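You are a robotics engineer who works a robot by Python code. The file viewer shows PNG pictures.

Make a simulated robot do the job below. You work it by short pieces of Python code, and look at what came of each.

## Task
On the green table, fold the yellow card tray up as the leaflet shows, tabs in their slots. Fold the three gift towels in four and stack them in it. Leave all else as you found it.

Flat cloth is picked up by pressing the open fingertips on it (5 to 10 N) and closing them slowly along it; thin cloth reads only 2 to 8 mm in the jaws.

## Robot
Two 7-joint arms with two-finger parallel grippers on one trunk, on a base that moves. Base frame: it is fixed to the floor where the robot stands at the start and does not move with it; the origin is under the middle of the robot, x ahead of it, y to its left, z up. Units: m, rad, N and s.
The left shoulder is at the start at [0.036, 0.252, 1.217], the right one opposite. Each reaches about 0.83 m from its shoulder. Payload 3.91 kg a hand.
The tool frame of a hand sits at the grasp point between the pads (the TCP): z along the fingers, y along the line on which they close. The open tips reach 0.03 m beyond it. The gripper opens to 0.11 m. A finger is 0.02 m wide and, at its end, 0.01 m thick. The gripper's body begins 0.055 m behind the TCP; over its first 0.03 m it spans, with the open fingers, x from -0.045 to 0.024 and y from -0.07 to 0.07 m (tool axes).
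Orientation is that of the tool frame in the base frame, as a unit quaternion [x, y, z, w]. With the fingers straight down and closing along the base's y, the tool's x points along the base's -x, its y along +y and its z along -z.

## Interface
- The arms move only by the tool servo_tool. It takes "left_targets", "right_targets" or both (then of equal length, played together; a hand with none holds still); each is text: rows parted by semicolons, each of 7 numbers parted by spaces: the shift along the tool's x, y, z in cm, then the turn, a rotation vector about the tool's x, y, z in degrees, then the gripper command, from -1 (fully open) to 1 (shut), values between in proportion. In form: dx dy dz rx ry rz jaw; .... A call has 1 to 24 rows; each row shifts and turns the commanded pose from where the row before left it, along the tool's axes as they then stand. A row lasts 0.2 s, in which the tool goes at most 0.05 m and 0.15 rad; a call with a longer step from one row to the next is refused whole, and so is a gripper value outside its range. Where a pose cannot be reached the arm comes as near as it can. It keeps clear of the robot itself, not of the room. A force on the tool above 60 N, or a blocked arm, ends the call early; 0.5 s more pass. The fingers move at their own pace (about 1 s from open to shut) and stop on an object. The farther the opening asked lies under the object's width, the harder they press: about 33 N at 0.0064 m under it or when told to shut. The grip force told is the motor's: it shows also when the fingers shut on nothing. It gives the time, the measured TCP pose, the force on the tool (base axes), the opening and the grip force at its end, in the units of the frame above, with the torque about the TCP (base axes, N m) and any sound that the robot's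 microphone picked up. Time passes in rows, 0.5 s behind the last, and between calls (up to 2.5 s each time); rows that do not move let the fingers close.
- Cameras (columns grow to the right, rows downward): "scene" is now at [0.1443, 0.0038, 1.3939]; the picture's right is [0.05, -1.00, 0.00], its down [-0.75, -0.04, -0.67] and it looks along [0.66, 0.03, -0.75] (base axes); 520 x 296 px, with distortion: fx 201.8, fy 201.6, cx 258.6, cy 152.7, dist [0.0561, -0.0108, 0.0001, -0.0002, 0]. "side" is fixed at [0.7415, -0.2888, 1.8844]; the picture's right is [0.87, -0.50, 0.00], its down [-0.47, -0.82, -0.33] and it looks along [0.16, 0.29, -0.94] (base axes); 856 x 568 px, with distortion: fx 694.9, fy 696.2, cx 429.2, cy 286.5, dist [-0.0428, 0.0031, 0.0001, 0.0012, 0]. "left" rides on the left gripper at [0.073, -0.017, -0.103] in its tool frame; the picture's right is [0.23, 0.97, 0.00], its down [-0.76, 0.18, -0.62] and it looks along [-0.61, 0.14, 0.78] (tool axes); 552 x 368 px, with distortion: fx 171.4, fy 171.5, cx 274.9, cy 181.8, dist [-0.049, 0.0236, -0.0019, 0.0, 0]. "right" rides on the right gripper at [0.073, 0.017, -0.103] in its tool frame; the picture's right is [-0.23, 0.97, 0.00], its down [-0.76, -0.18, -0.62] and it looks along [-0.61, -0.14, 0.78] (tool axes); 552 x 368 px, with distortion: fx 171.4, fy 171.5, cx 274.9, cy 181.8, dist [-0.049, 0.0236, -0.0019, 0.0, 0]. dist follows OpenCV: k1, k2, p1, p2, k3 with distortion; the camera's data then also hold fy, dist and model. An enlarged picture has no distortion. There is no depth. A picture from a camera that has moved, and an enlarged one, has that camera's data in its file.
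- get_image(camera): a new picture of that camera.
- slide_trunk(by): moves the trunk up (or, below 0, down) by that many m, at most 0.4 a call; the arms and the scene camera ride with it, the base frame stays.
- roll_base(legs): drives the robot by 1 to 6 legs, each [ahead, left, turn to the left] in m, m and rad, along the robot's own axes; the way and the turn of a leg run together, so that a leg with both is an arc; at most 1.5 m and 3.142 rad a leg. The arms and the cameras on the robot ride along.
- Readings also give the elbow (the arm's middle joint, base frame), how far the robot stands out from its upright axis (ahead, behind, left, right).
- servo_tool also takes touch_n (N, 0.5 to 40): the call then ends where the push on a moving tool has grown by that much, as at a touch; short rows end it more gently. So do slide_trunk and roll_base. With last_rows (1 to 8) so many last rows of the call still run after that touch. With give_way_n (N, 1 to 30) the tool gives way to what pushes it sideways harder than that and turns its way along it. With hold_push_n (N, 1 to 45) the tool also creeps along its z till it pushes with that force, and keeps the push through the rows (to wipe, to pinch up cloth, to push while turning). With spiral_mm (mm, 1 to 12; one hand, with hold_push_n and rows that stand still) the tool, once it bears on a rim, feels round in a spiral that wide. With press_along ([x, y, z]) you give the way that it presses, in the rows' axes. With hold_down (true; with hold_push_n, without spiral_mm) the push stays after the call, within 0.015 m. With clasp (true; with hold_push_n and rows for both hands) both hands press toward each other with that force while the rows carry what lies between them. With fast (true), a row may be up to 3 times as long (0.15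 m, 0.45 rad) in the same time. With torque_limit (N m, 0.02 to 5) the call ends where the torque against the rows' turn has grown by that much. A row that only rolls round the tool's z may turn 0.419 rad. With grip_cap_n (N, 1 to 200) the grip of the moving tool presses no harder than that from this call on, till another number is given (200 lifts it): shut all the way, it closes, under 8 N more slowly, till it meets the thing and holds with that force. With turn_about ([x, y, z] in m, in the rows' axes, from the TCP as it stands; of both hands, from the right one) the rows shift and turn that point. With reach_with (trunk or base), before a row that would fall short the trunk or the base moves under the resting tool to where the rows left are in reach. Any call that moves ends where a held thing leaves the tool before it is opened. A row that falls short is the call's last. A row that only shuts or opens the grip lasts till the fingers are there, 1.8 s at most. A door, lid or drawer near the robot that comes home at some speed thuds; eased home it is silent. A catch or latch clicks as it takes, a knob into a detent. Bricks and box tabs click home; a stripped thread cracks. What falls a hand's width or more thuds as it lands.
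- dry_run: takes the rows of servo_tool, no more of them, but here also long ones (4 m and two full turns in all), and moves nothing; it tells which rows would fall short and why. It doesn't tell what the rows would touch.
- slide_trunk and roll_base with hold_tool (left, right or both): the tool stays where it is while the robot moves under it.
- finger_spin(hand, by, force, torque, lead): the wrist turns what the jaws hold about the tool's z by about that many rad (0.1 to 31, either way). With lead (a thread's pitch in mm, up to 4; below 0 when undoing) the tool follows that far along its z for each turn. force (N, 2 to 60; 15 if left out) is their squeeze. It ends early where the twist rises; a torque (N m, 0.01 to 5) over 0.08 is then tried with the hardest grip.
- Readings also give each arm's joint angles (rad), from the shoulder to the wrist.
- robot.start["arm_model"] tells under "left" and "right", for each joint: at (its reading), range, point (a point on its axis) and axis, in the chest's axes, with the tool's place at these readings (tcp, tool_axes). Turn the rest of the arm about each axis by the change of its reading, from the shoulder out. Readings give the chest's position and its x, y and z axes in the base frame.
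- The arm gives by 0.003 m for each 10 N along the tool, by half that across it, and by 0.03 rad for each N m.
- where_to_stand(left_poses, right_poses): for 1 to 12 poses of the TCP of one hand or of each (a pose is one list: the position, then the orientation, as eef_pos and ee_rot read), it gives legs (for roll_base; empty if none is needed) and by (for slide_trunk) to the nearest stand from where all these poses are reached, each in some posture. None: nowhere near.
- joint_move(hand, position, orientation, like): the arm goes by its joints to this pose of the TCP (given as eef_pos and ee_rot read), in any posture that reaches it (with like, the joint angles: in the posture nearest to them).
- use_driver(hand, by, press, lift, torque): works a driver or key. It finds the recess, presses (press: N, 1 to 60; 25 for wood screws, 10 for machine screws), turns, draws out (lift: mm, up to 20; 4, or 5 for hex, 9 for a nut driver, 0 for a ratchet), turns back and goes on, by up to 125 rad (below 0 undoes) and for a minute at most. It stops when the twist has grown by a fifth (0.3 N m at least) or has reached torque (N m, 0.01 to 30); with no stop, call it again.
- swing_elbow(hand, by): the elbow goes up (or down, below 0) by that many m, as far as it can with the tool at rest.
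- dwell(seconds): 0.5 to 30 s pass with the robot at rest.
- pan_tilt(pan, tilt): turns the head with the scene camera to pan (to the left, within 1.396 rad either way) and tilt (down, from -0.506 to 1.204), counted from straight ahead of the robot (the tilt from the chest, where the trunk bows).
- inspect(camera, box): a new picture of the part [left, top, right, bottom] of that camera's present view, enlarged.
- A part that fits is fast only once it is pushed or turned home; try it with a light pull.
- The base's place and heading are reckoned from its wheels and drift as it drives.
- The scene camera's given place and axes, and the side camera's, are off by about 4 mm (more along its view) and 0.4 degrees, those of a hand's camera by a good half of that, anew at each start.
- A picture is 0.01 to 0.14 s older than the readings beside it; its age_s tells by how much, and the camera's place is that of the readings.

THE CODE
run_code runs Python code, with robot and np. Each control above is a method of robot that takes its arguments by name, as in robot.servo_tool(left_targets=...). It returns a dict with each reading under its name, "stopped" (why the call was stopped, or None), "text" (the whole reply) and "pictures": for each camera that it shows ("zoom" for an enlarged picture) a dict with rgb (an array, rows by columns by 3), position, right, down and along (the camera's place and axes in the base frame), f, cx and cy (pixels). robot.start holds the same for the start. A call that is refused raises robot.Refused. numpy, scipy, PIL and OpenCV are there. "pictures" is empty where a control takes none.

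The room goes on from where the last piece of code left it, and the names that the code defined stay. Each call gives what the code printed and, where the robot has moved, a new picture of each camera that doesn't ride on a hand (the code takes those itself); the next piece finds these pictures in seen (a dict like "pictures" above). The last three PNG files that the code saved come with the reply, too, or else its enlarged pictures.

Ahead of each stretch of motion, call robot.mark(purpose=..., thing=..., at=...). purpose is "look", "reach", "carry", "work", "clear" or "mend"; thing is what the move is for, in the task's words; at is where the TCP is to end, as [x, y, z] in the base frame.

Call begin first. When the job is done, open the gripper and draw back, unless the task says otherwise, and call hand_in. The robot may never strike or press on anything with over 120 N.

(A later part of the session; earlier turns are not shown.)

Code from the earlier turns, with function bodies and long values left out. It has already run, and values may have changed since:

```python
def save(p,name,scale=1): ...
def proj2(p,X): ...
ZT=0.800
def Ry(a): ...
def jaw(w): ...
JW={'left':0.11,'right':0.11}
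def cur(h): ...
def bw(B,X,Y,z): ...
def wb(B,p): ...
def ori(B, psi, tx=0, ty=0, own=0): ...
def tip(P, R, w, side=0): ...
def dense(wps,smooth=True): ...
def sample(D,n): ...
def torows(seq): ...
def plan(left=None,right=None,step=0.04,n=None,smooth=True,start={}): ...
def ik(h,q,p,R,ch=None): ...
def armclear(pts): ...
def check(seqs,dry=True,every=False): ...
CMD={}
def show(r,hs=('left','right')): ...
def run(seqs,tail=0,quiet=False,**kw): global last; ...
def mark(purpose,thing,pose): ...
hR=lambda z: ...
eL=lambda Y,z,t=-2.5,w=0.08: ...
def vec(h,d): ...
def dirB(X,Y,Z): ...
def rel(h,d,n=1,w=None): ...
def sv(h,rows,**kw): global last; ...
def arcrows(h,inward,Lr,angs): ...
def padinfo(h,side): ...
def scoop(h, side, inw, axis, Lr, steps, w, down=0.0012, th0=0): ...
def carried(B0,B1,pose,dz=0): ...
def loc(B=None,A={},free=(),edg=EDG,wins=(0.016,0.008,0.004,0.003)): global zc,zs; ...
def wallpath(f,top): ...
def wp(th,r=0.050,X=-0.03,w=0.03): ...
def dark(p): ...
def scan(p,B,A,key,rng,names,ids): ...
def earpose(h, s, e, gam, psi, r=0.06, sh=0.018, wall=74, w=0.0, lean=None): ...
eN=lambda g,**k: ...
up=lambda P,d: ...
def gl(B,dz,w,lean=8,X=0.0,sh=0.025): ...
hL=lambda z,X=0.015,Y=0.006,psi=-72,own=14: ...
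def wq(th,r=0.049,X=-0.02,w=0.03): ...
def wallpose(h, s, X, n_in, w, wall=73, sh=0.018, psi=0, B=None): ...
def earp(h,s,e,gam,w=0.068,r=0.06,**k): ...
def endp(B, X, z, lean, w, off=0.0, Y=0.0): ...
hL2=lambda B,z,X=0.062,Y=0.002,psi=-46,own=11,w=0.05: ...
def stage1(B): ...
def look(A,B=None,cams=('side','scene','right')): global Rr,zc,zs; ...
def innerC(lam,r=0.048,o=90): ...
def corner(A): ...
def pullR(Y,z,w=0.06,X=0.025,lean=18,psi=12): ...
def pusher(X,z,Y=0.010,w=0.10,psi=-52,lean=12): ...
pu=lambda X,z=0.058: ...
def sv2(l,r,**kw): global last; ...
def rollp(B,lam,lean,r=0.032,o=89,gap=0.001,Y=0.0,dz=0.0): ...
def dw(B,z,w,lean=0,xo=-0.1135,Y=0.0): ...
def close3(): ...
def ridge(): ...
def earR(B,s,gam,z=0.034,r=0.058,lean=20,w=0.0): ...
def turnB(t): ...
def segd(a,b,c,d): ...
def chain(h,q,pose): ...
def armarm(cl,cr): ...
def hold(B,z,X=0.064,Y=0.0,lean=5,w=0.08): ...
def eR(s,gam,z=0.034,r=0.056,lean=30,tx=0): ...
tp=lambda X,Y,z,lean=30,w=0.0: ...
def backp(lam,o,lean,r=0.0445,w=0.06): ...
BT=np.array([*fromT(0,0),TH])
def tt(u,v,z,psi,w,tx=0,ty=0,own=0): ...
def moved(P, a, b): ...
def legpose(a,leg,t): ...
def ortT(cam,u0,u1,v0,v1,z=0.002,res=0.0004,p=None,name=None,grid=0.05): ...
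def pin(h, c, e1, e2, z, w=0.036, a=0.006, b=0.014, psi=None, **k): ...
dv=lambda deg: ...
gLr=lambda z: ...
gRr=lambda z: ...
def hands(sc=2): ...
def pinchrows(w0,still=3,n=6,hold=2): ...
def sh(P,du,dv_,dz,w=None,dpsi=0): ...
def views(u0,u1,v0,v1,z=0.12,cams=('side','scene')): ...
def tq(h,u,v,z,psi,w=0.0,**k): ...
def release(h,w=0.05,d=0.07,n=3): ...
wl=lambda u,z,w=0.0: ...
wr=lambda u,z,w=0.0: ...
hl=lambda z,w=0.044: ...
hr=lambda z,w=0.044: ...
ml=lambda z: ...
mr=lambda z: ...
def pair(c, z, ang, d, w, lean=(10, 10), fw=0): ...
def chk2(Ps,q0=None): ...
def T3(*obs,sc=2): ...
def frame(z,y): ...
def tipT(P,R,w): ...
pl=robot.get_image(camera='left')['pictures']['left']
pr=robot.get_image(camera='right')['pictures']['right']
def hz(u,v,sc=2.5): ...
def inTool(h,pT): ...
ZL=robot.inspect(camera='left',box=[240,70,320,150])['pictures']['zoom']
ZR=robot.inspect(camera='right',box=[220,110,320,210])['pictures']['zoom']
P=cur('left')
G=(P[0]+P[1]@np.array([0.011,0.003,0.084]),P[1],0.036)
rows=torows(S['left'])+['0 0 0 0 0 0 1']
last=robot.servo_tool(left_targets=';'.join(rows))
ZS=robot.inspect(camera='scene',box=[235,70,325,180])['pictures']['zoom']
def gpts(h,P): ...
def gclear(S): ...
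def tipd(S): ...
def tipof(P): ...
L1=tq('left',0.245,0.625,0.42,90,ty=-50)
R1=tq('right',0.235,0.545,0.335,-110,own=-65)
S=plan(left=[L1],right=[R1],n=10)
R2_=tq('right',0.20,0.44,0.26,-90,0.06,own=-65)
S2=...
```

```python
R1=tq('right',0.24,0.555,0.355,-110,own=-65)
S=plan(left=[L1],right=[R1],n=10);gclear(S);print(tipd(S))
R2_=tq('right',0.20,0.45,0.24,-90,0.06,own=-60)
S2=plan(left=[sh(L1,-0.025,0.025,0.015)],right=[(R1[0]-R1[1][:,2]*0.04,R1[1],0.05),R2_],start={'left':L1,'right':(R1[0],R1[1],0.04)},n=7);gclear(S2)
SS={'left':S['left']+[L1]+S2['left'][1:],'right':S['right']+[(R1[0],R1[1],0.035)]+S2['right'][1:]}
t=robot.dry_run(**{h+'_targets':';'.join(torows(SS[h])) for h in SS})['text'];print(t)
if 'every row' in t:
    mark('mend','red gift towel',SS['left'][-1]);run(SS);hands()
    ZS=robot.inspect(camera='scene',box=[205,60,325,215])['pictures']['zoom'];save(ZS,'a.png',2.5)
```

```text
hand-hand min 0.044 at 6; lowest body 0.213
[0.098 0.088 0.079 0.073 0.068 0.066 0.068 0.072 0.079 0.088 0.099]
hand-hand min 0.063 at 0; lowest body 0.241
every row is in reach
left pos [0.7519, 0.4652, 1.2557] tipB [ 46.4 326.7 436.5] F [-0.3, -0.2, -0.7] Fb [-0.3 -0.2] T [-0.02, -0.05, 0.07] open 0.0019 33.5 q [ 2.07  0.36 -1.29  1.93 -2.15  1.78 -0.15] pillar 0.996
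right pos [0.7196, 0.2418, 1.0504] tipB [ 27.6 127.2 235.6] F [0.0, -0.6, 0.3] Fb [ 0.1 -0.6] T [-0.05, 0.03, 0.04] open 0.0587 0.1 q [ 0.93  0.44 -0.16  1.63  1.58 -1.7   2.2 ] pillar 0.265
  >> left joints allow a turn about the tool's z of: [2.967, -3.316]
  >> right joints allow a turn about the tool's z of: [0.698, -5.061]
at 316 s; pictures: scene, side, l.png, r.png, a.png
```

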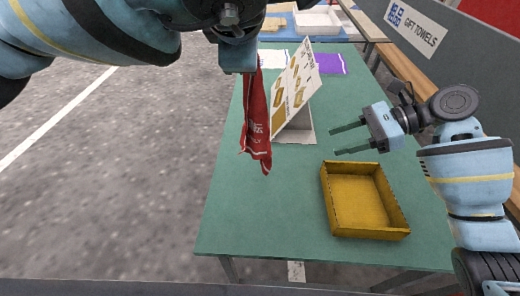

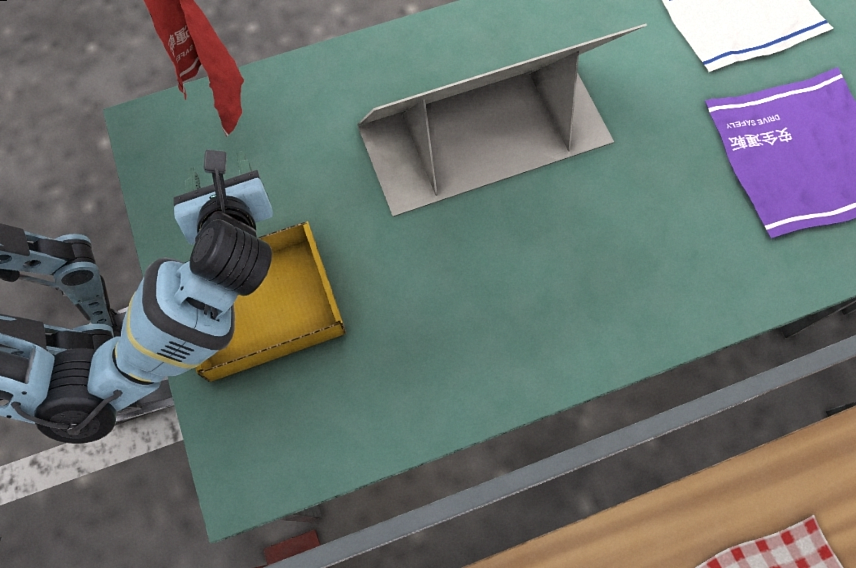

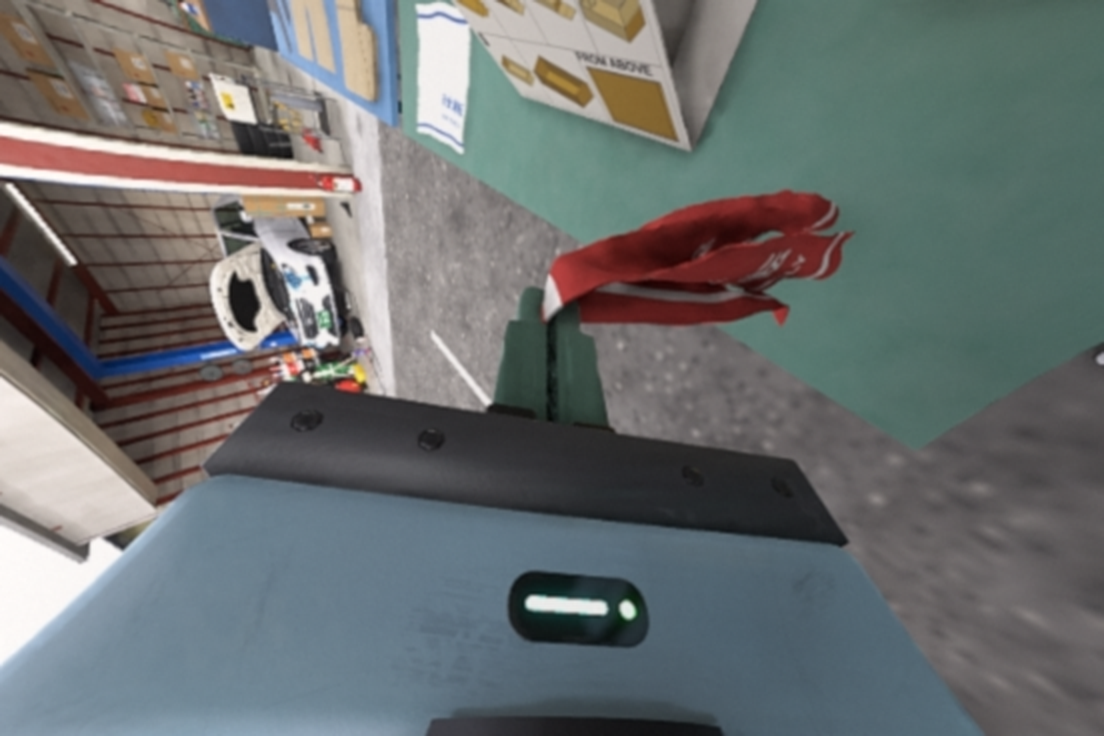

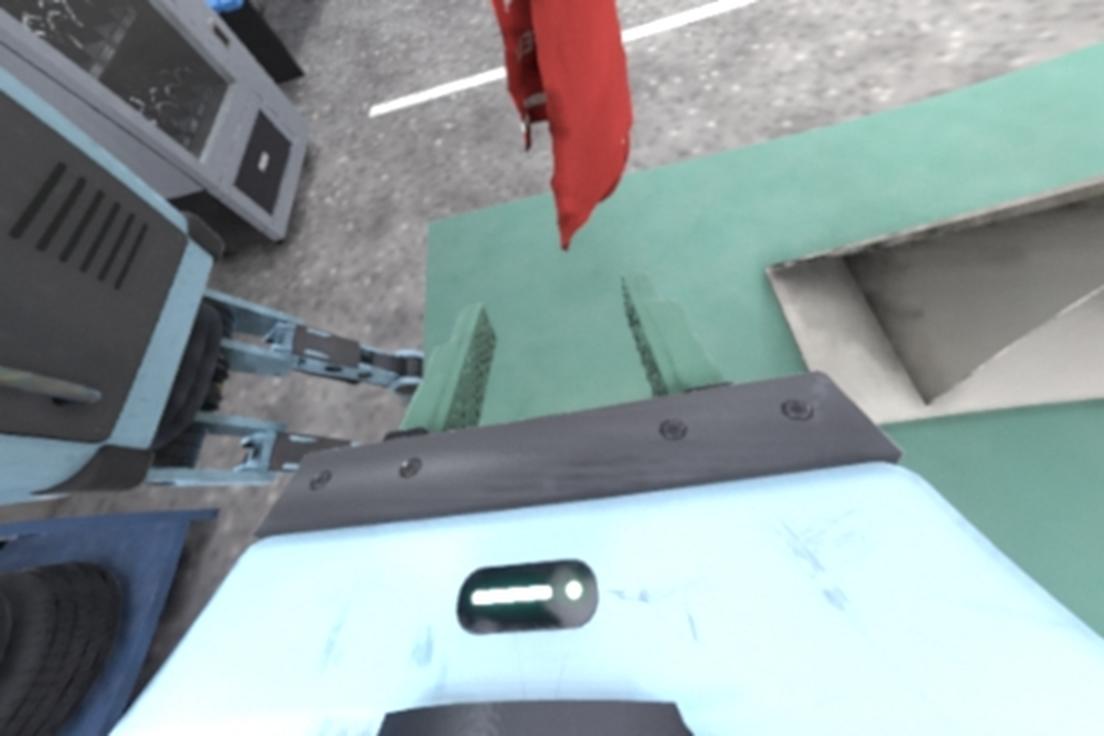

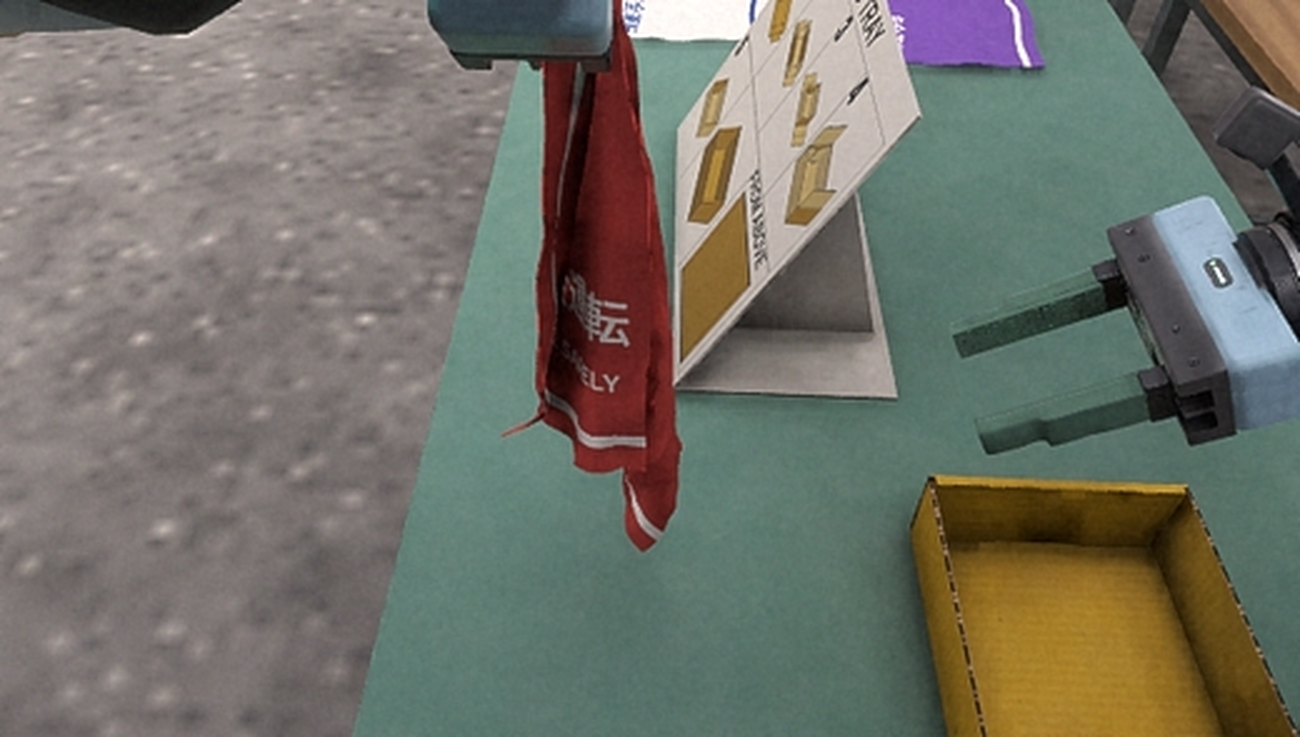

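```python
ZS=robot.inspect(camera='scene',box=[230,125,290,180])['pictures']['zoom'];save(ZS,'a.png',2)
ZD=robot.inspect(camera='side',box=[140,20,270,140])['pictures']['zoom'];save(ZD,'b.png',1.3)
ZR=robot.inspect(camera='right',box=[225,10,335,130])['pictures']['zoom'];save(ZR,'c.png',2)
ZL=robot.inspect(camera='left',box=[350,85,440,170])['pictures']['zoom']
```

```text
at 320 s; pictures: a.png, b.png, c.png
```

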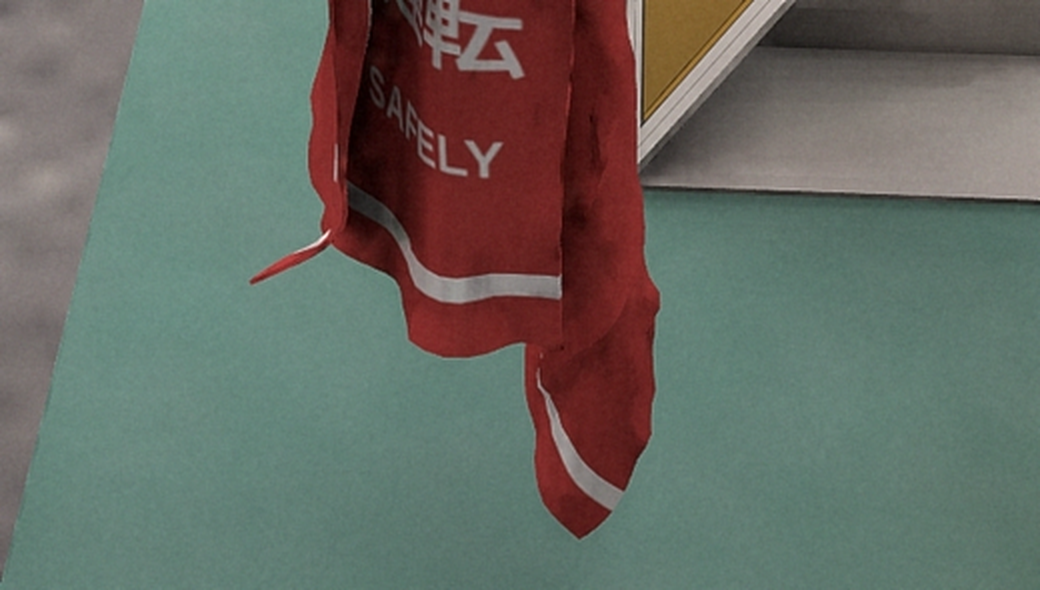

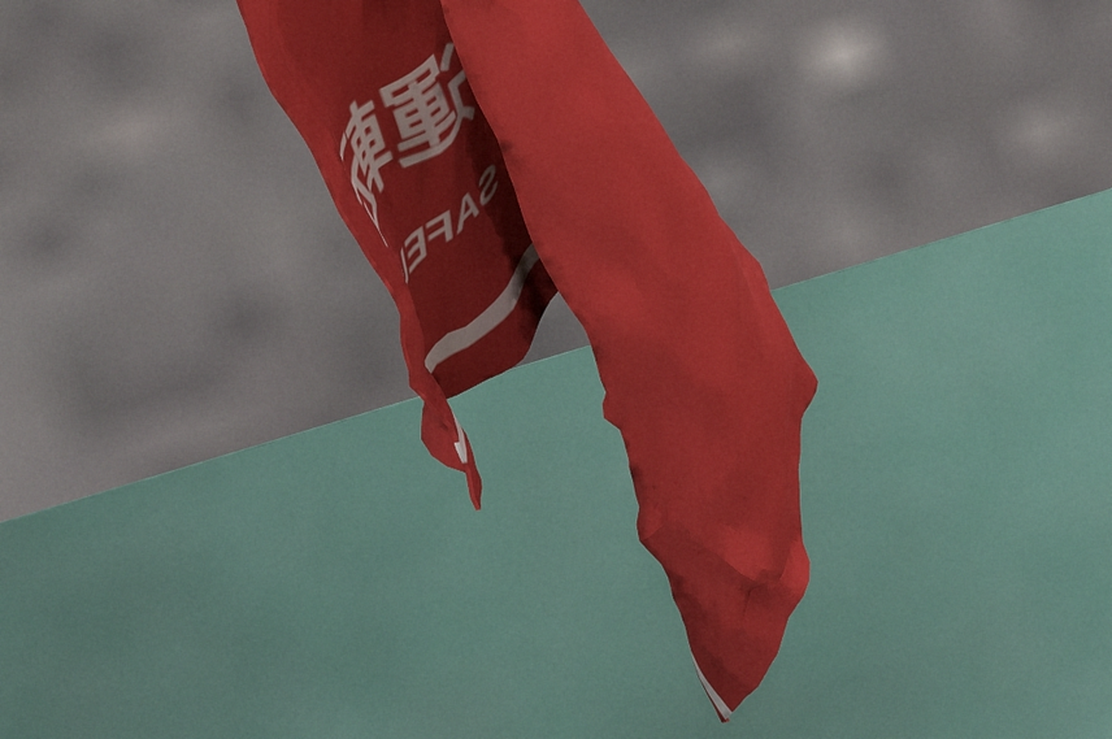

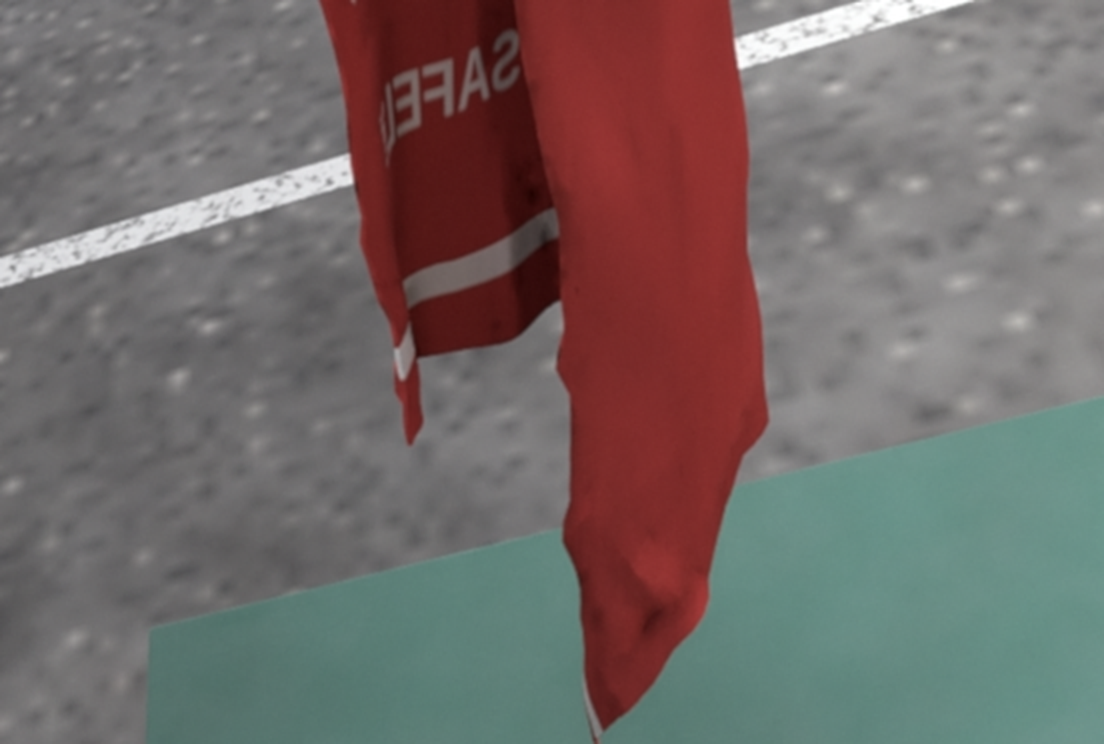

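```python
save(ZL,'a.png',2)
```

```text
at 320 s; pictures: a.png
```

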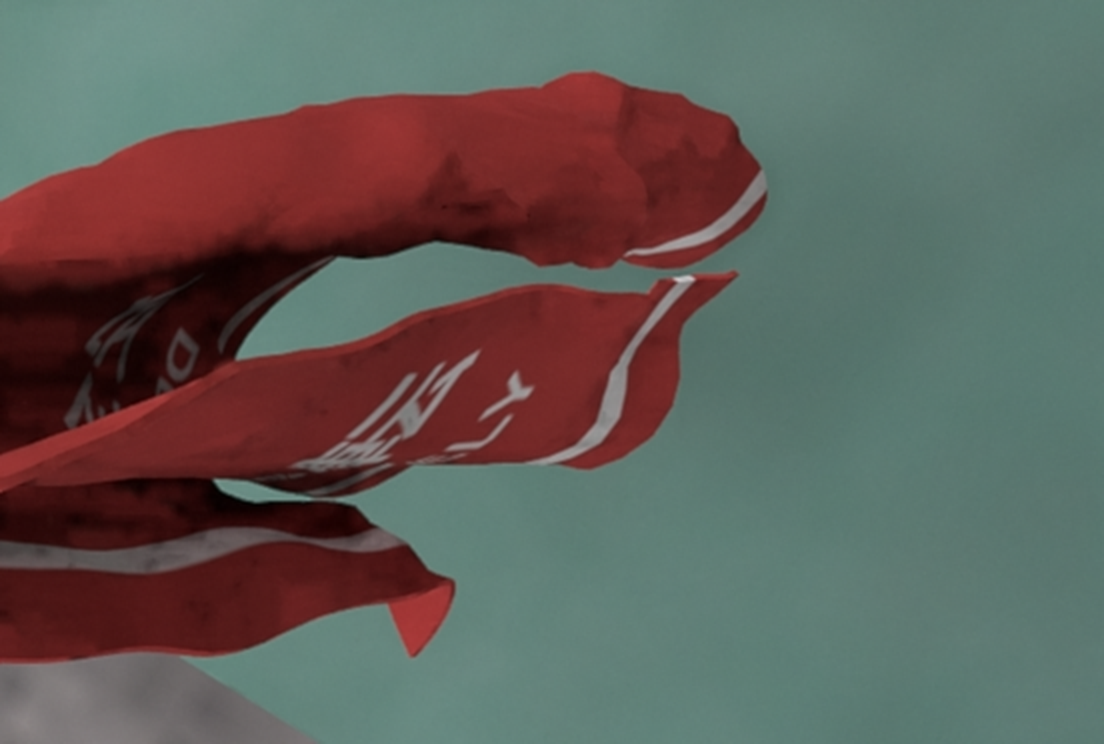

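```python
def Z(p,u,v,sc): return (p,(u+.5)/sc*2-.5,(v+.5)/sc*2-.5)
A2,e=T3((ZS,562,347),Z(ZD,478,509,1.3),(ZR,410,444),(ZL,737,272));print('A2',A2,e)
print('stripe edge',T3((ZS,561,287),Z(ZD,462,452,1.3),(ZR,403,362),(ZL,684,279)))
print('bottom bend',T3((ZS,412,342),Z(ZD,446,398,1.3),(ZR,420,356)))
print('Y',T3((ZS,488,150),(ZL,520,385)))
print('tail',T3((ZS,580,538),Z(ZD,725,722,1.3),(ZR,596,742)))
print('tube side',T3(Z(ZD,605,412,1.3),(ZR,558,367)),T3(Z(ZD,640,540,1.3),(ZR,564,540)))
print('C1',T3((ZS,250,283),(ZL,412,656)))
```

```text
A2 [0.1833 0.6089 0.188 ] [0.0042, 0.0051, 0.0024, 0.0019]
stripe edge (array([0.1866, 0.6105, 0.2071]), [0.0032, 0.0043, 0.0019, 0.0015])
bottom bend (array([0.185 , 0.6471, 0.1842]), [0.0038, 0.0058, 0.0022])
Y (array([0.1916, 0.6291, 0.2478]), [0.0021, 0.0021])
tail (array([0.2132, 0.6058, 0.0677]), [0.0006, 0.0011, 0.0007])
tube side (array([0.2207, 0.6114, 0.1981]), [0.0004, 0.0004]) (array([0.215 , 0.6026, 0.1577]), [0.0, 0.0])
C1 (array([0.1893, 0.6885, 0.2018]), [0.001, 0.001])
at 320 s; pictures: none, as the robot has not moved
```

```python
G=tt(0.1835,0.633,0.201,-90,0.026,own=-82);G0=tt(0.1835,0.585,0.207,-90,0.028,own=-82)
S=plan(right=[G0,G],n=8);check(S);gclear(S)
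_=chk2([{'left':cur('left'),'right':p} for p in S['right'][::2]])
print(tipof(cur('left')),tipof(cur('right')))
```

```text
right rows 8 ikerr 0.0000 pillar 0.278 q [ 0.74  0.07 -0.26  1.59  1.51 -1.37  2.05] elbow [-0.1   0.34] 0.93 ext 0.492
every row is in reach
hand-hand min 0.160 at 8; lowest body 0.168
err 0.0000 0.0000 ext 0.413 0.482 armarm 0.363 pillar 0.265 [ 2.07  0.36 -1.29  1.93 -2.15  1.78 -0.15] [ 0.93  0.44 -0.16  1.63  1.58 -1.7   2.2 ]
err 0.0000 0.0000 ext 0.413 0.478 armarm 0.349 pillar 0.293 [ 2.07  0.36 -1.29  1.93 -2.15  1.78 -0.15] [ 0.85  0.35 -0.16  1.65  1.58 -1.6   2.17]
err 0.0000 0.0000 ext 0.413 0.480 armarm 0.336 pillar 0.325 [ 2.07  0.36 -1.29  1.93 -2.15  1.78 -0.15] [ 0.78  0.25 -0.18  1.65  1.58 -1.51  2.12]
err 0.0000 0.0000 ext 0.413 0.486 armarm 0.326 pillar 0.360 [ 2.07  0.36 -1.29  1.93 -2.15  1.78 -0.15] [ 0.73  0.14 -0.19  1.62  1.58 -1.43  2.05]
err 0.0000 0.0000 ext 0.413 0.492 armarm 0.311 pillar 0.386 [ 2.07  0.36 -1.29  1.93 -2.15  1.78 -0.15] [ 0.74  0.07 -0.26  1.59  1.51 -1.37  2.05]
[0.2194 0.6497 0.4365] [0.2006 0.4502 0.2356]
at 321 s; pictures: scene, side
```

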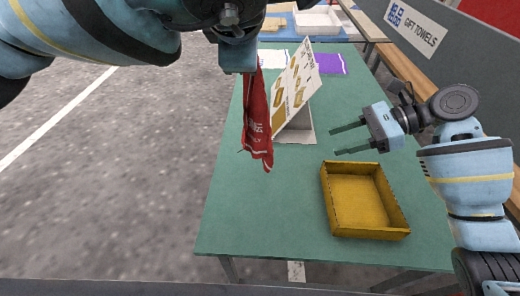

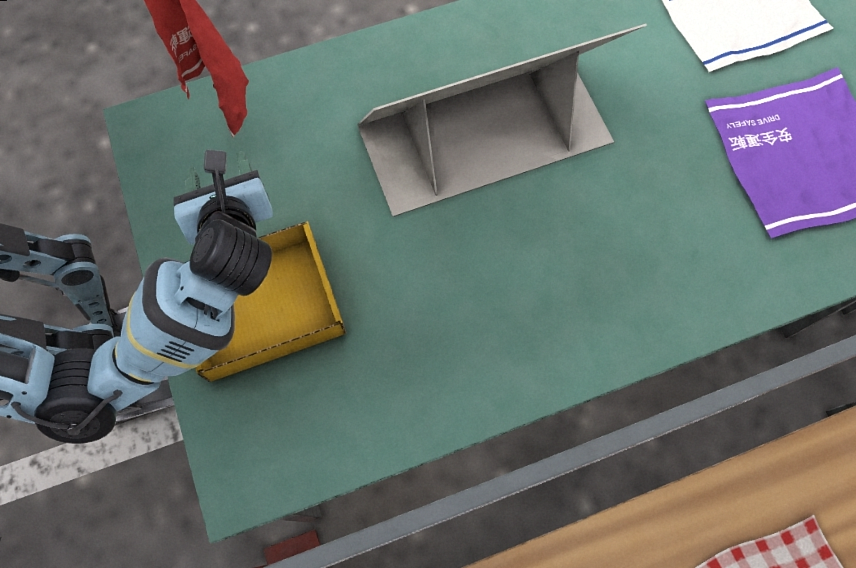

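```python
G=tt(0.1845,0.633,0.201,-90,0.028,own=-82);G0=tt(0.1845,0.585,0.207,-90,0.030,own=-82)
S=plan(right=[G0,G],n=8);mark('mend','red gift towel',G)
last=robot.servo_tool(right_targets=';'.join(torows(S['right'])+['0 0 0 0 0 0 1']));JW['right']=0;CMD['right']=(G[0],G[1],0);show(last)
hands();ZS=robot.inspect(camera='scene',box=[225,100,315,185])['pictures']['zoom'];save(ZS,'a.png',2.5)
```

```text
left pos [0.7522, 0.4658, 1.2553] tipB [ 46.6 327.3 436.1] F [0.1, 0.0, -0.7] Fb [0.1 0. ] T [-0.04, -0.02, 0.04] open 0.0019 32.5 q [ 2.07  0.36 -1.29  1.94 -2.15  1.78 -0.16] pillar 0.996
right pos [0.7324, 0.4214, 1.0059] tipB [ 11.2 310.1 201.7] F [0.4, -1.0, -0.1] Fb [ 0.6 -0.9] T [-0.04, 0.01, 0.1] open 0.0019 33.4 q [ 0.75  0.08 -0.27  1.58  1.52 -1.36  2.05] pillar 0.383
  >> right joints allow a turn about the tool's z of: [0.873, -5.061]
at 324 s; pictures: scene, side, l.png, r.png, a.png
```

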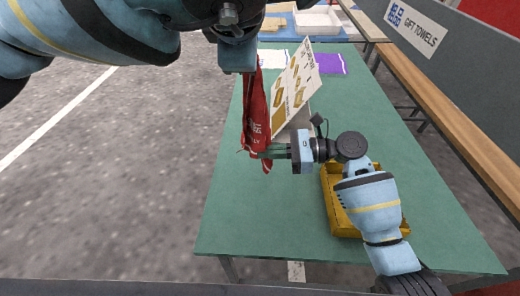

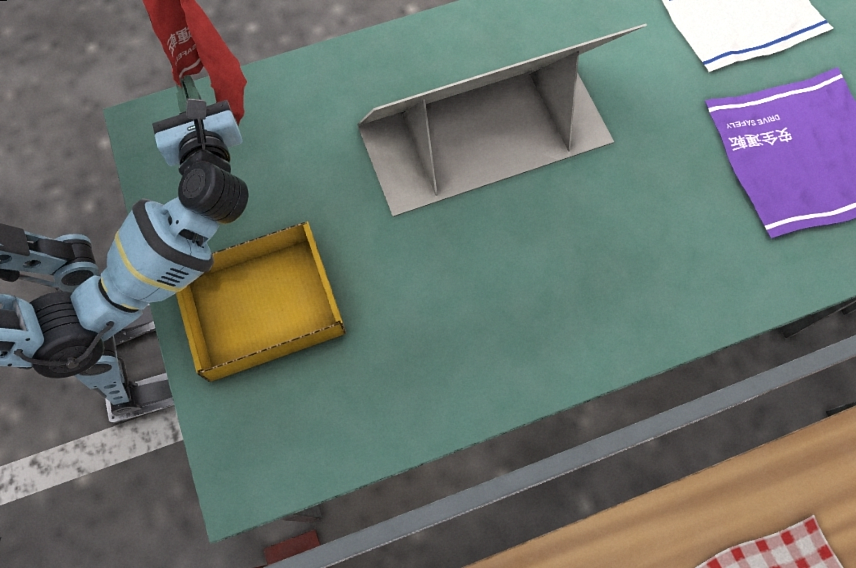

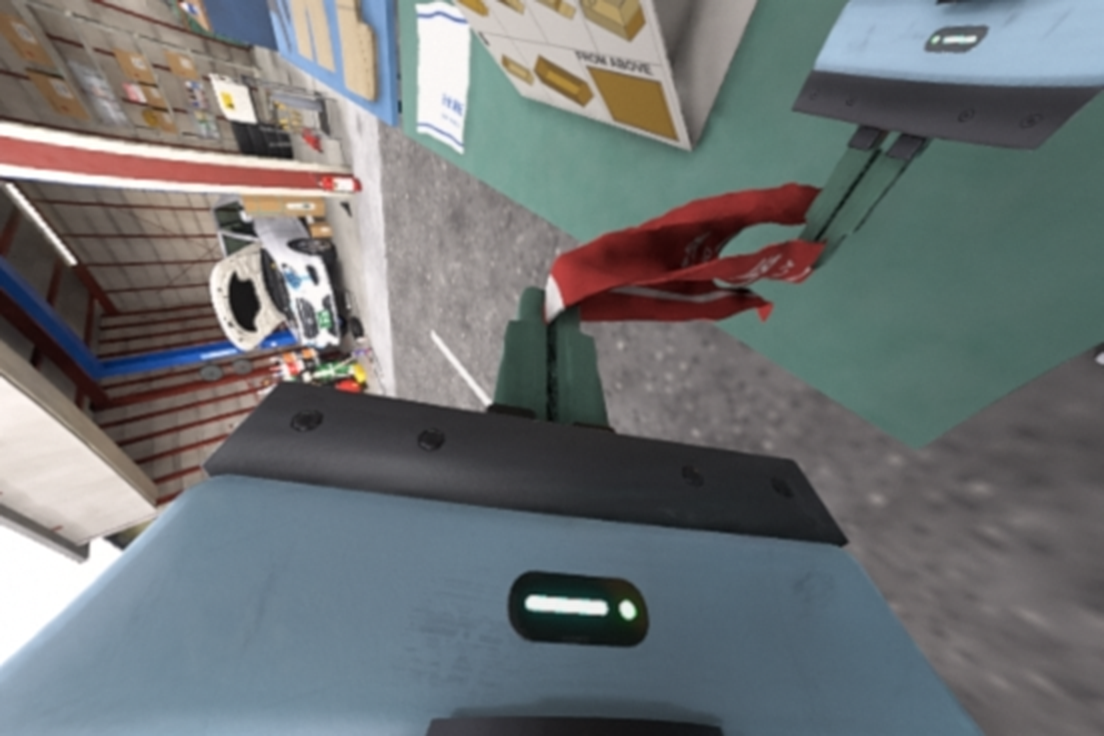

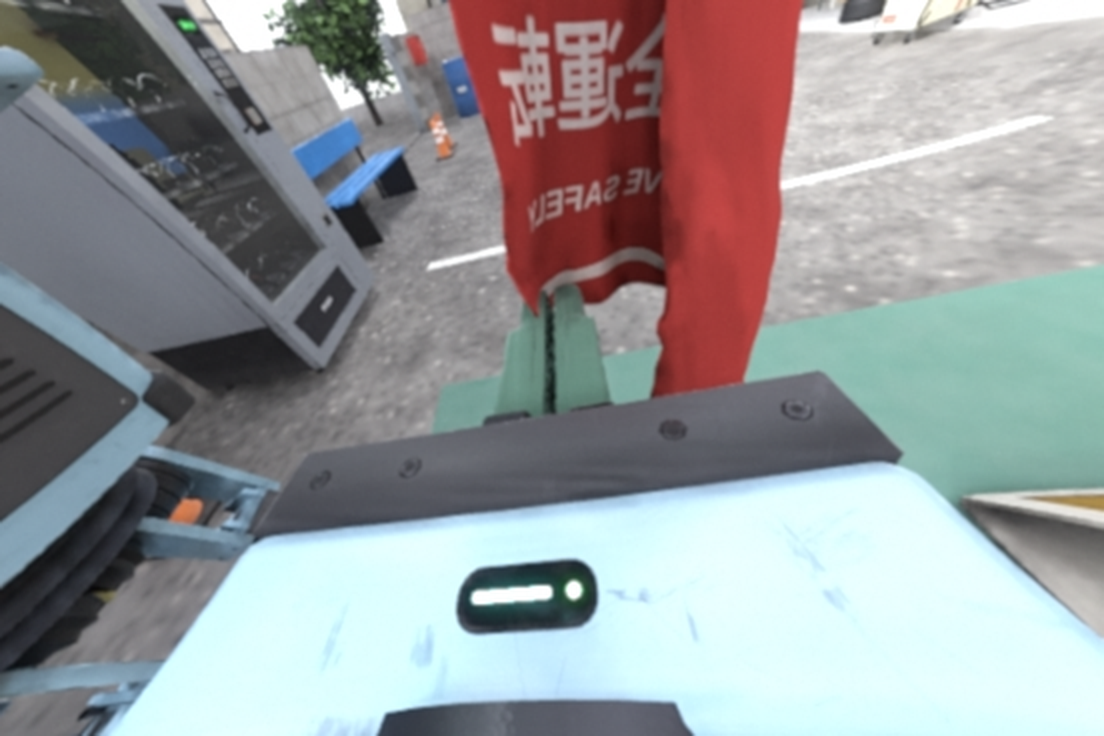

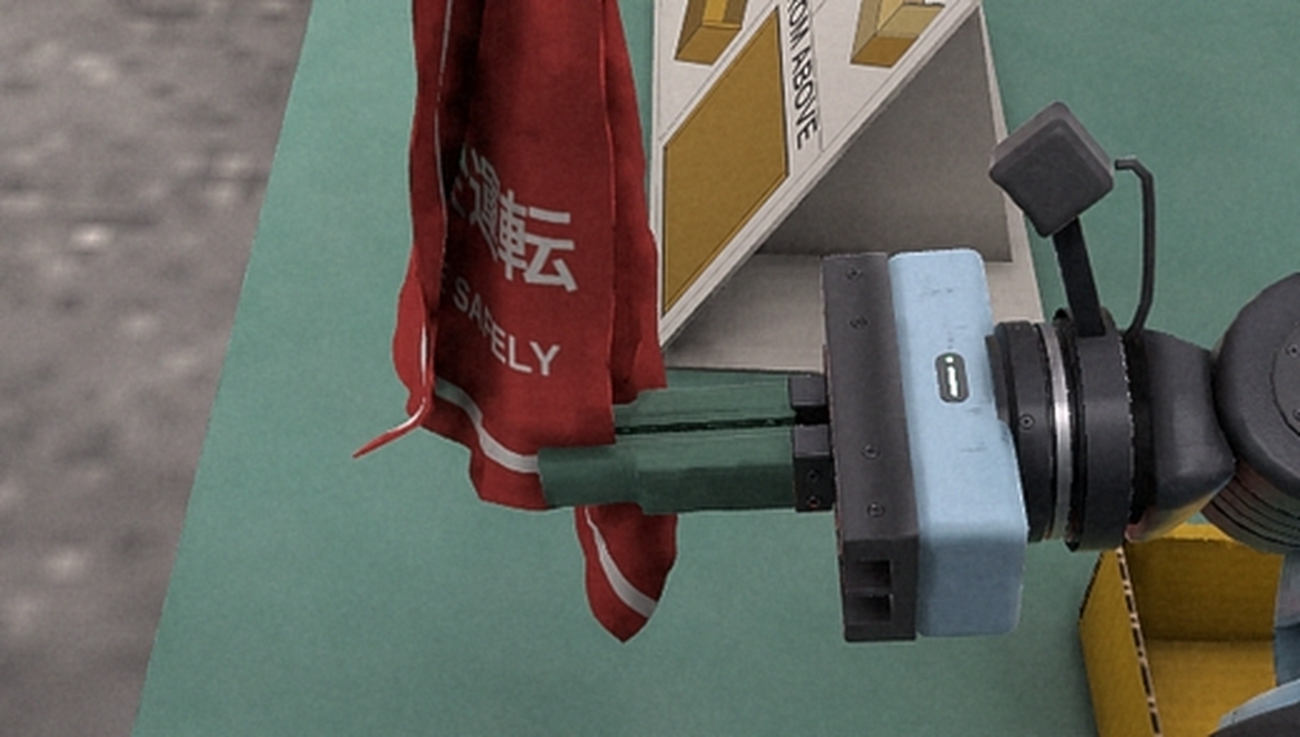

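```python
def two(u,z,ty,vc=0.625,d=0.25,own=-8,w=0.0):
    return {'left':tq('left',u,vc+d/2,z,90,w,ty=ty,own=own),'right':tq('right',u,vc-d/2,z,-90,w,ty=ty,own=own)}
E=two(0.125,0.285,-15)
Lm=tq('left',0.18,0.715,0.385,90,ty=-33,own=-5);Rm=tq('right',0.16,0.535,0.235,-90,ty=-8,own=-45)
S=plan(left=[Lm,E['left']],right=[Rm,E['right']],n=14);check(S);gclear(S);print(tipd(S))
path=[two(0.15,0.252,-15),two(0.2,0.205,-15),two(0.26,0.145,-15),two(0.32,0.085,-18),two(0.27,0.075,-25),two(0.18,0.05,-35),two(0.135,0.02,-40)]
_=chk2([{h:S[h][i] for h in S} for i in range(0,15,2)]+path)
```

```text
left rows 14 ikerr 0.0000 pillar 0.716 q [ 1.75  0.75 -1.17  2.16 -1.69  1.7  -0.23] elbow [-0.01  1.06] 1.2 ext 0.356
right rows 14 ikerr 0.0002 pillar 0.265 q [ 1.49  0.49 -0.88  2.13  1.25 -1.99  2.92] elbow [0.02 0.22] 1.12 ext 0.364
every row is in reach
hand-hand min 0.095 at 14; lowest body 0.169
[0.238 0.233 0.231 0.231 0.233 0.235 0.237 0.237 0.237 0.237 0.237 0.239 0.242 0.245 0.25 ]
err 0.0000 0.0000 ext 0.413 0.492 armarm 0.310 pillar 0.383 [ 2.07  0.36 -1.29  1.94 -2.16  1.78 -0.15] [ 0.75  0.08 -0.27  1.59  1.52 -1.36  2.05]
err 0.0000 0.0001 ext 0.403 0.465 armarm 0.311 pillar 0.347 [ 2.04  0.43 -1.25  1.98 -2.06  1.78 -0.18] [ 0.79  0.19 -0.29  1.72  1.44 -1.43  2.19]
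err 0.0000 0.0000 ext 0.394 0.440 armarm 0.315 pillar 0.316 [ 2.01  0.5  -1.21  2.01 -1.97  1.77 -0.2 ] [ 0.84  0.29 -0.32  1.82  1.37 -1.51  2.3 ]
err 0.0000 0.0000 ext 0.386 0.419 armarm 0.315 pillar 0.295 [ 1.97  0.57 -1.18  2.04 -1.89  1.76 -0.22] [ 0.91  0.36 -0.36  1.91  1.31 -1.61  2.4 ]
err 0.0000 0.0000 ext 0.379 0.398 armarm 0.306 pillar 0.285 [ 1.92  0.62 -1.16  2.07 -1.81  1.76 -0.23] [ 1.    0.4  -0.43  1.99  1.24 -1.73  2.52]
err 0.0000 0.0001 ext 0.371 0.381 armarm 0.295 pillar 0.283 [ 1.87  0.67 -1.15  2.1  -1.76  1.74 -0.23] [ 1.11  0.41 -0.52  2.06  1.17 -1.86  2.64]
err 0.0000 0.0002 ext 0.363 0.370 armarm 0.286 pillar 0.282 [ 1.81  0.71 -1.16  2.13 -1.72  1.72 -0.23] [ 1.24  0.42 -0.63  2.1   1.15 -1.99  2.75]
err 0.0000 0.0002 ext 0.356 0.364 armarm 0.278 pillar 0.265 [ 1.75  0.75 -1.17  2.16 -1.69  1.7  -0.23] [ 1.49  0.49 -0.88  2.13  1.25 -1.99  2.92]
err 0.0000 0.0000 ext 0.374 0.382 armarm 0.278 pillar 0.261 [ 1.69  0.74 -1.22  2.09 -1.78  1.64 -0.3 ] [ 1.43  0.51 -0.93  2.06  1.16 -1.91  2.83]
err 0.0001 0.0002 ext 0.421 0.428 armarm 0.278 pillar 0.266 [ 1.63  0.69 -1.27  1.9  -1.88  1.54 -0.43] [ 1.39  0.49 -0.98  1.87  1.05 -1.77  2.68]
err 0.0000 0.0000 ext 0.484 0.490 armarm 0.278 pillar 0.286 [ 1.56  0.59 -1.32  1.63 -1.96  1.4  -0.6 ] [ 1.36  0.43 -1.03  1.6   0.97 -1.59  2.5 ]
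err 0.0000 0.0000 ext 0.542 0.549 armarm 0.278 pillar 0.318 [ 1.5   0.47 -1.35  1.32 -2.03  1.22 -0.76] [ 1.34  0.33 -1.07  1.28  0.88 -1.38  2.34]
err 0.0000 0.0000 ext 0.476 0.484 armarm 0.278 pillar 0.276 [ 1.43  0.62 -1.4   1.66 -2.24  1.18 -0.51] [ 1.22  0.47 -1.11  1.62  0.72 -1.35  2.54]
err 0.0000 0.0000 ext 0.383 0.393 armarm 0.278 pillar 0.234 [ 1.28  0.77 -1.5   2.06 -2.68  1.2  -0.18] [ 1.03  0.61 -1.22  2.01  0.37 -1.35  2.8 ]
err 0.0426 0.0002 ext 0.357 0.370 armarm 0.278 pillar 0.225 [ 1.24  0.79 -1.67  2.15 -2.84  1.21  0.03] [ 0.9   0.65 -1.3   2.1   0.11 -1.32  2.91]
at 325 s; pictures: scene, side
```

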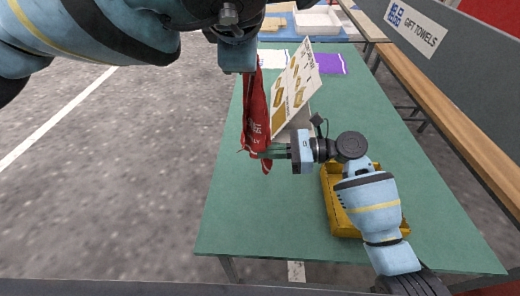

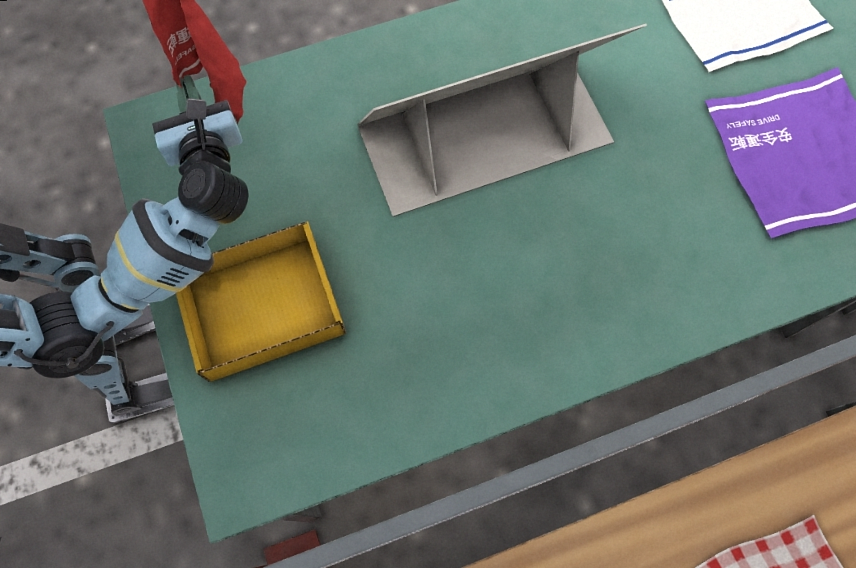

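```python
mark('mend','red gift towel',E['right']);run(S);hands()
ZS=robot.inspect(camera='scene',box=[170,70,370,240])['pictures']['zoom'];save(ZS,'a.png',2.5)
```

```text
left pos [0.6895, 0.5801, 1.1154] tipB [-49.1 426.  286.7] F [-0.2, -0.2, 0.0] Fb [-0.2 -0.2] T [0.0, -0.05, 0.0] open 0.0019 32.9 q [ 1.82  0.76 -1.25  2.16 -1.67  1.64 -0.22] pillar 1.114
right pos [0.6493, 0.3257, 1.1106] tipB [-47.8 176.8 281.9] F [0.3, -0.2, -0.3] Fb [ 0.3 -0.1] T [0.03, 0.07, 0.02] open 0.0019 33.1 q [ 1.55  0.54 -0.97  2.12  1.3  -1.91  2.94] pillar 0.252
  >> left joints allow a turn about the tool's z of: [2.793, -3.142]
  >> right joints allow a turn about the tool's z of: [0.0, -5.934]
at 329 s; pictures: scene, side, l.png, r.png, a.png
```

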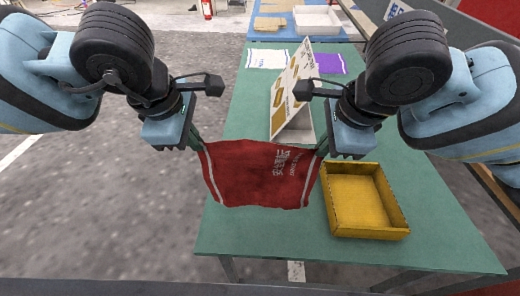

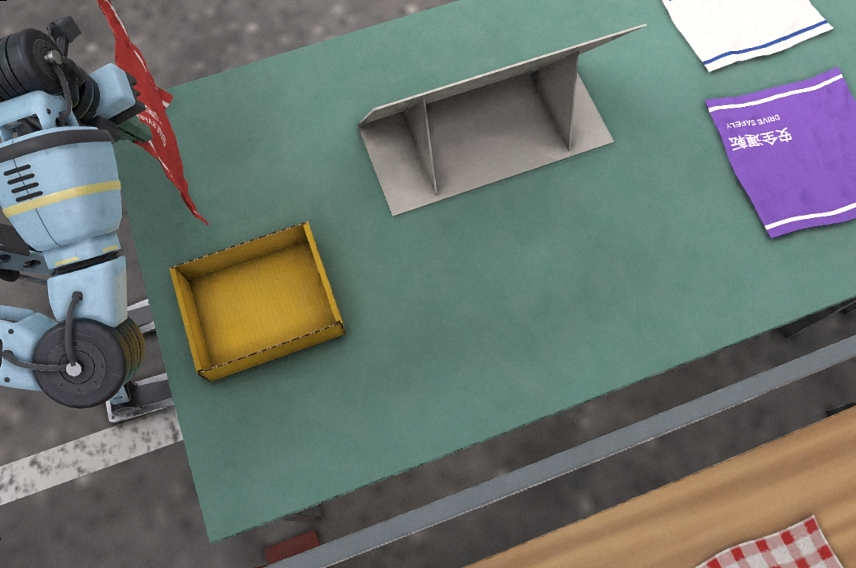

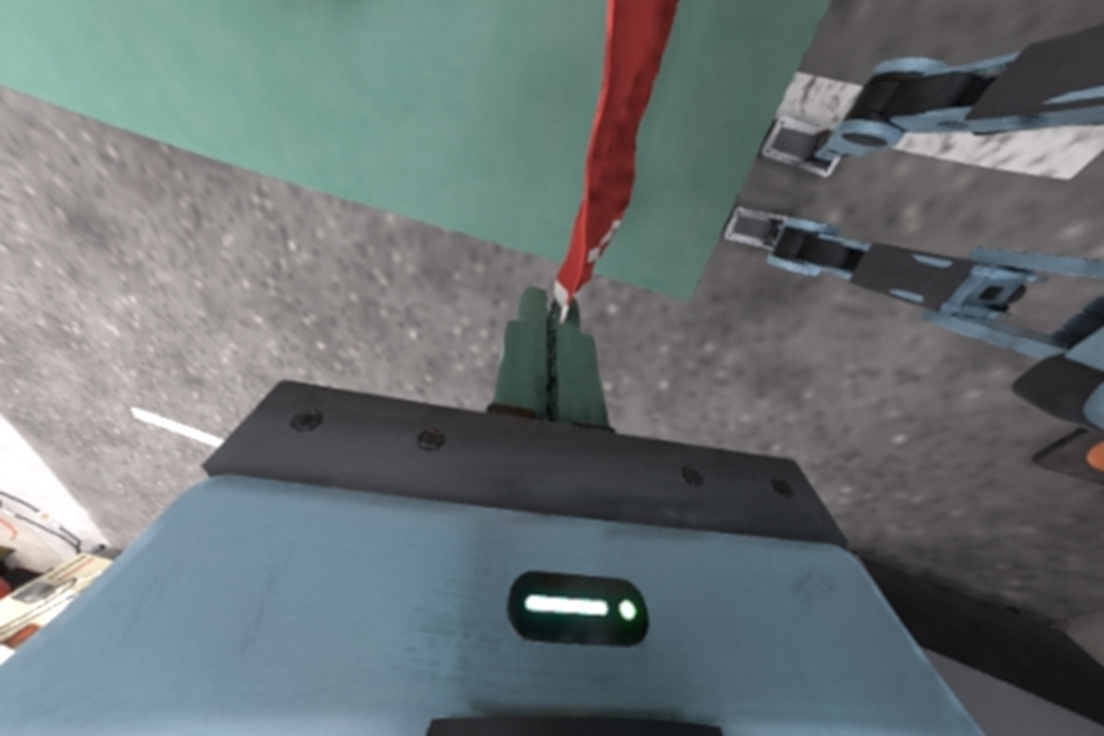

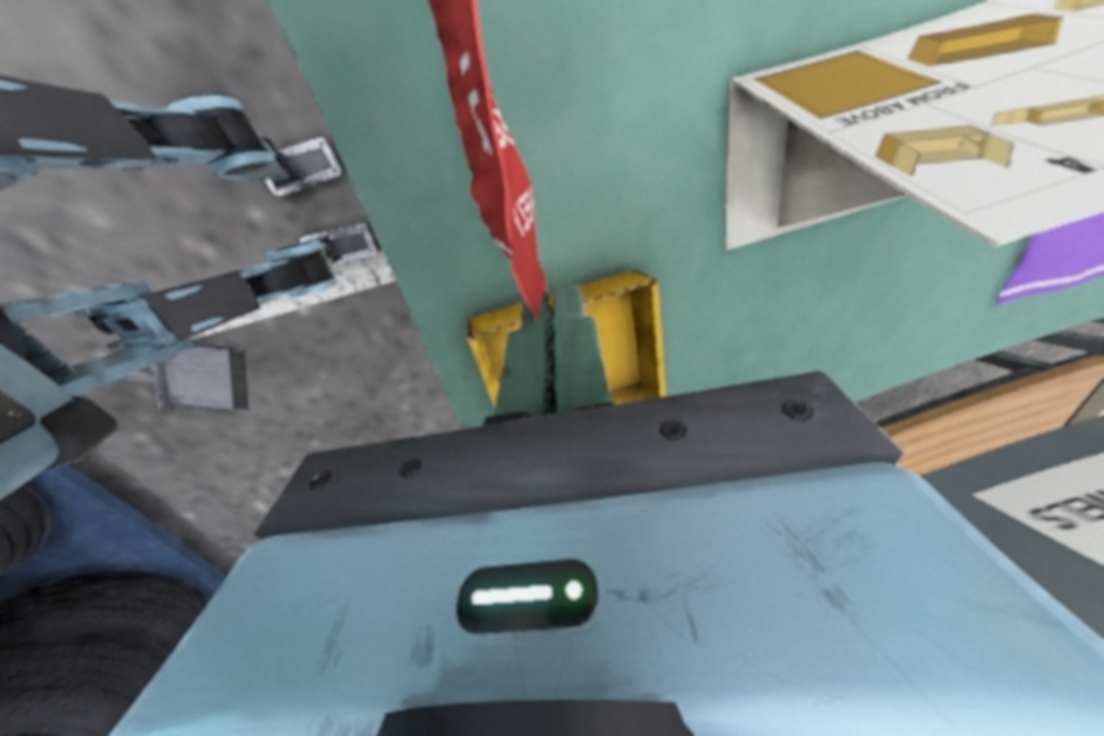

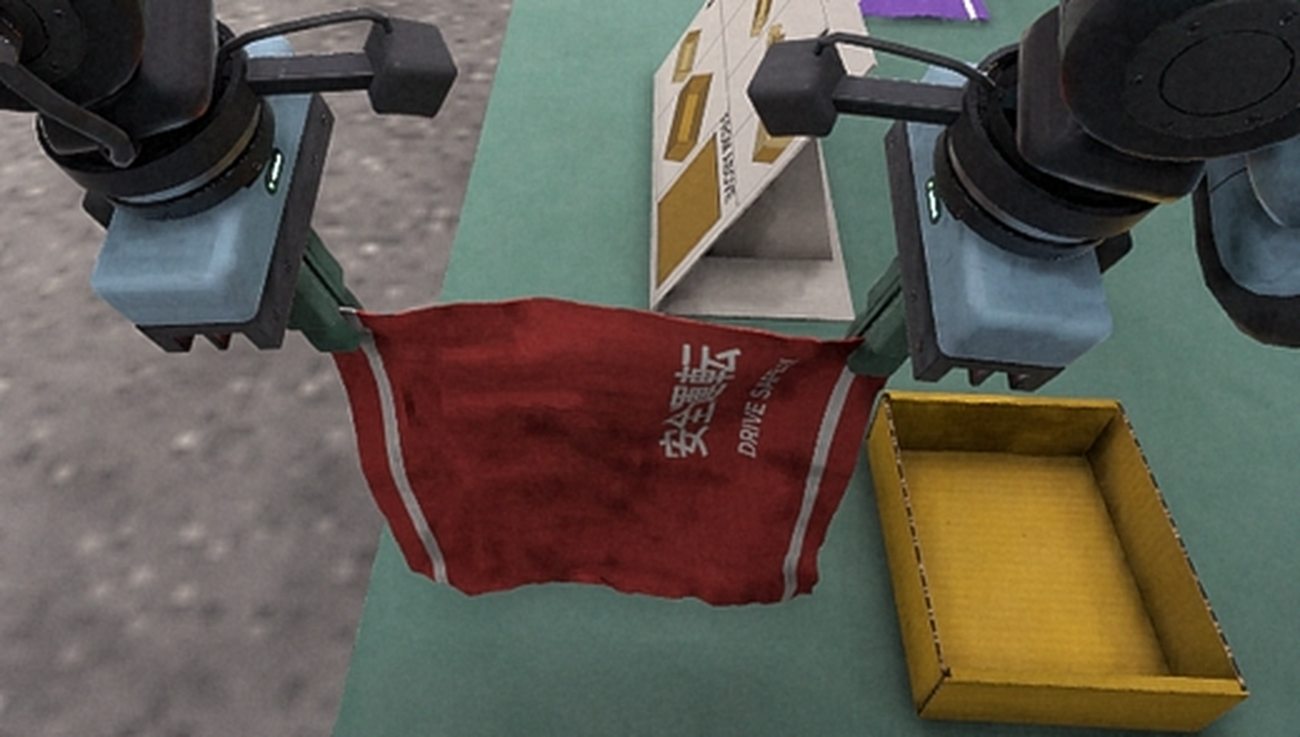

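```python
ZS=robot.inspect(camera='scene',box=[205,175,320,220])['pictures']['zoom'];save(ZS,'a.png',2.5)
ZD=robot.inspect(camera='side',box=[120,50,240,240])['pictures']['zoom'];save(ZD,'b.png',1.5)
```

```text
at 330 s; pictures: a.png, b.png
```

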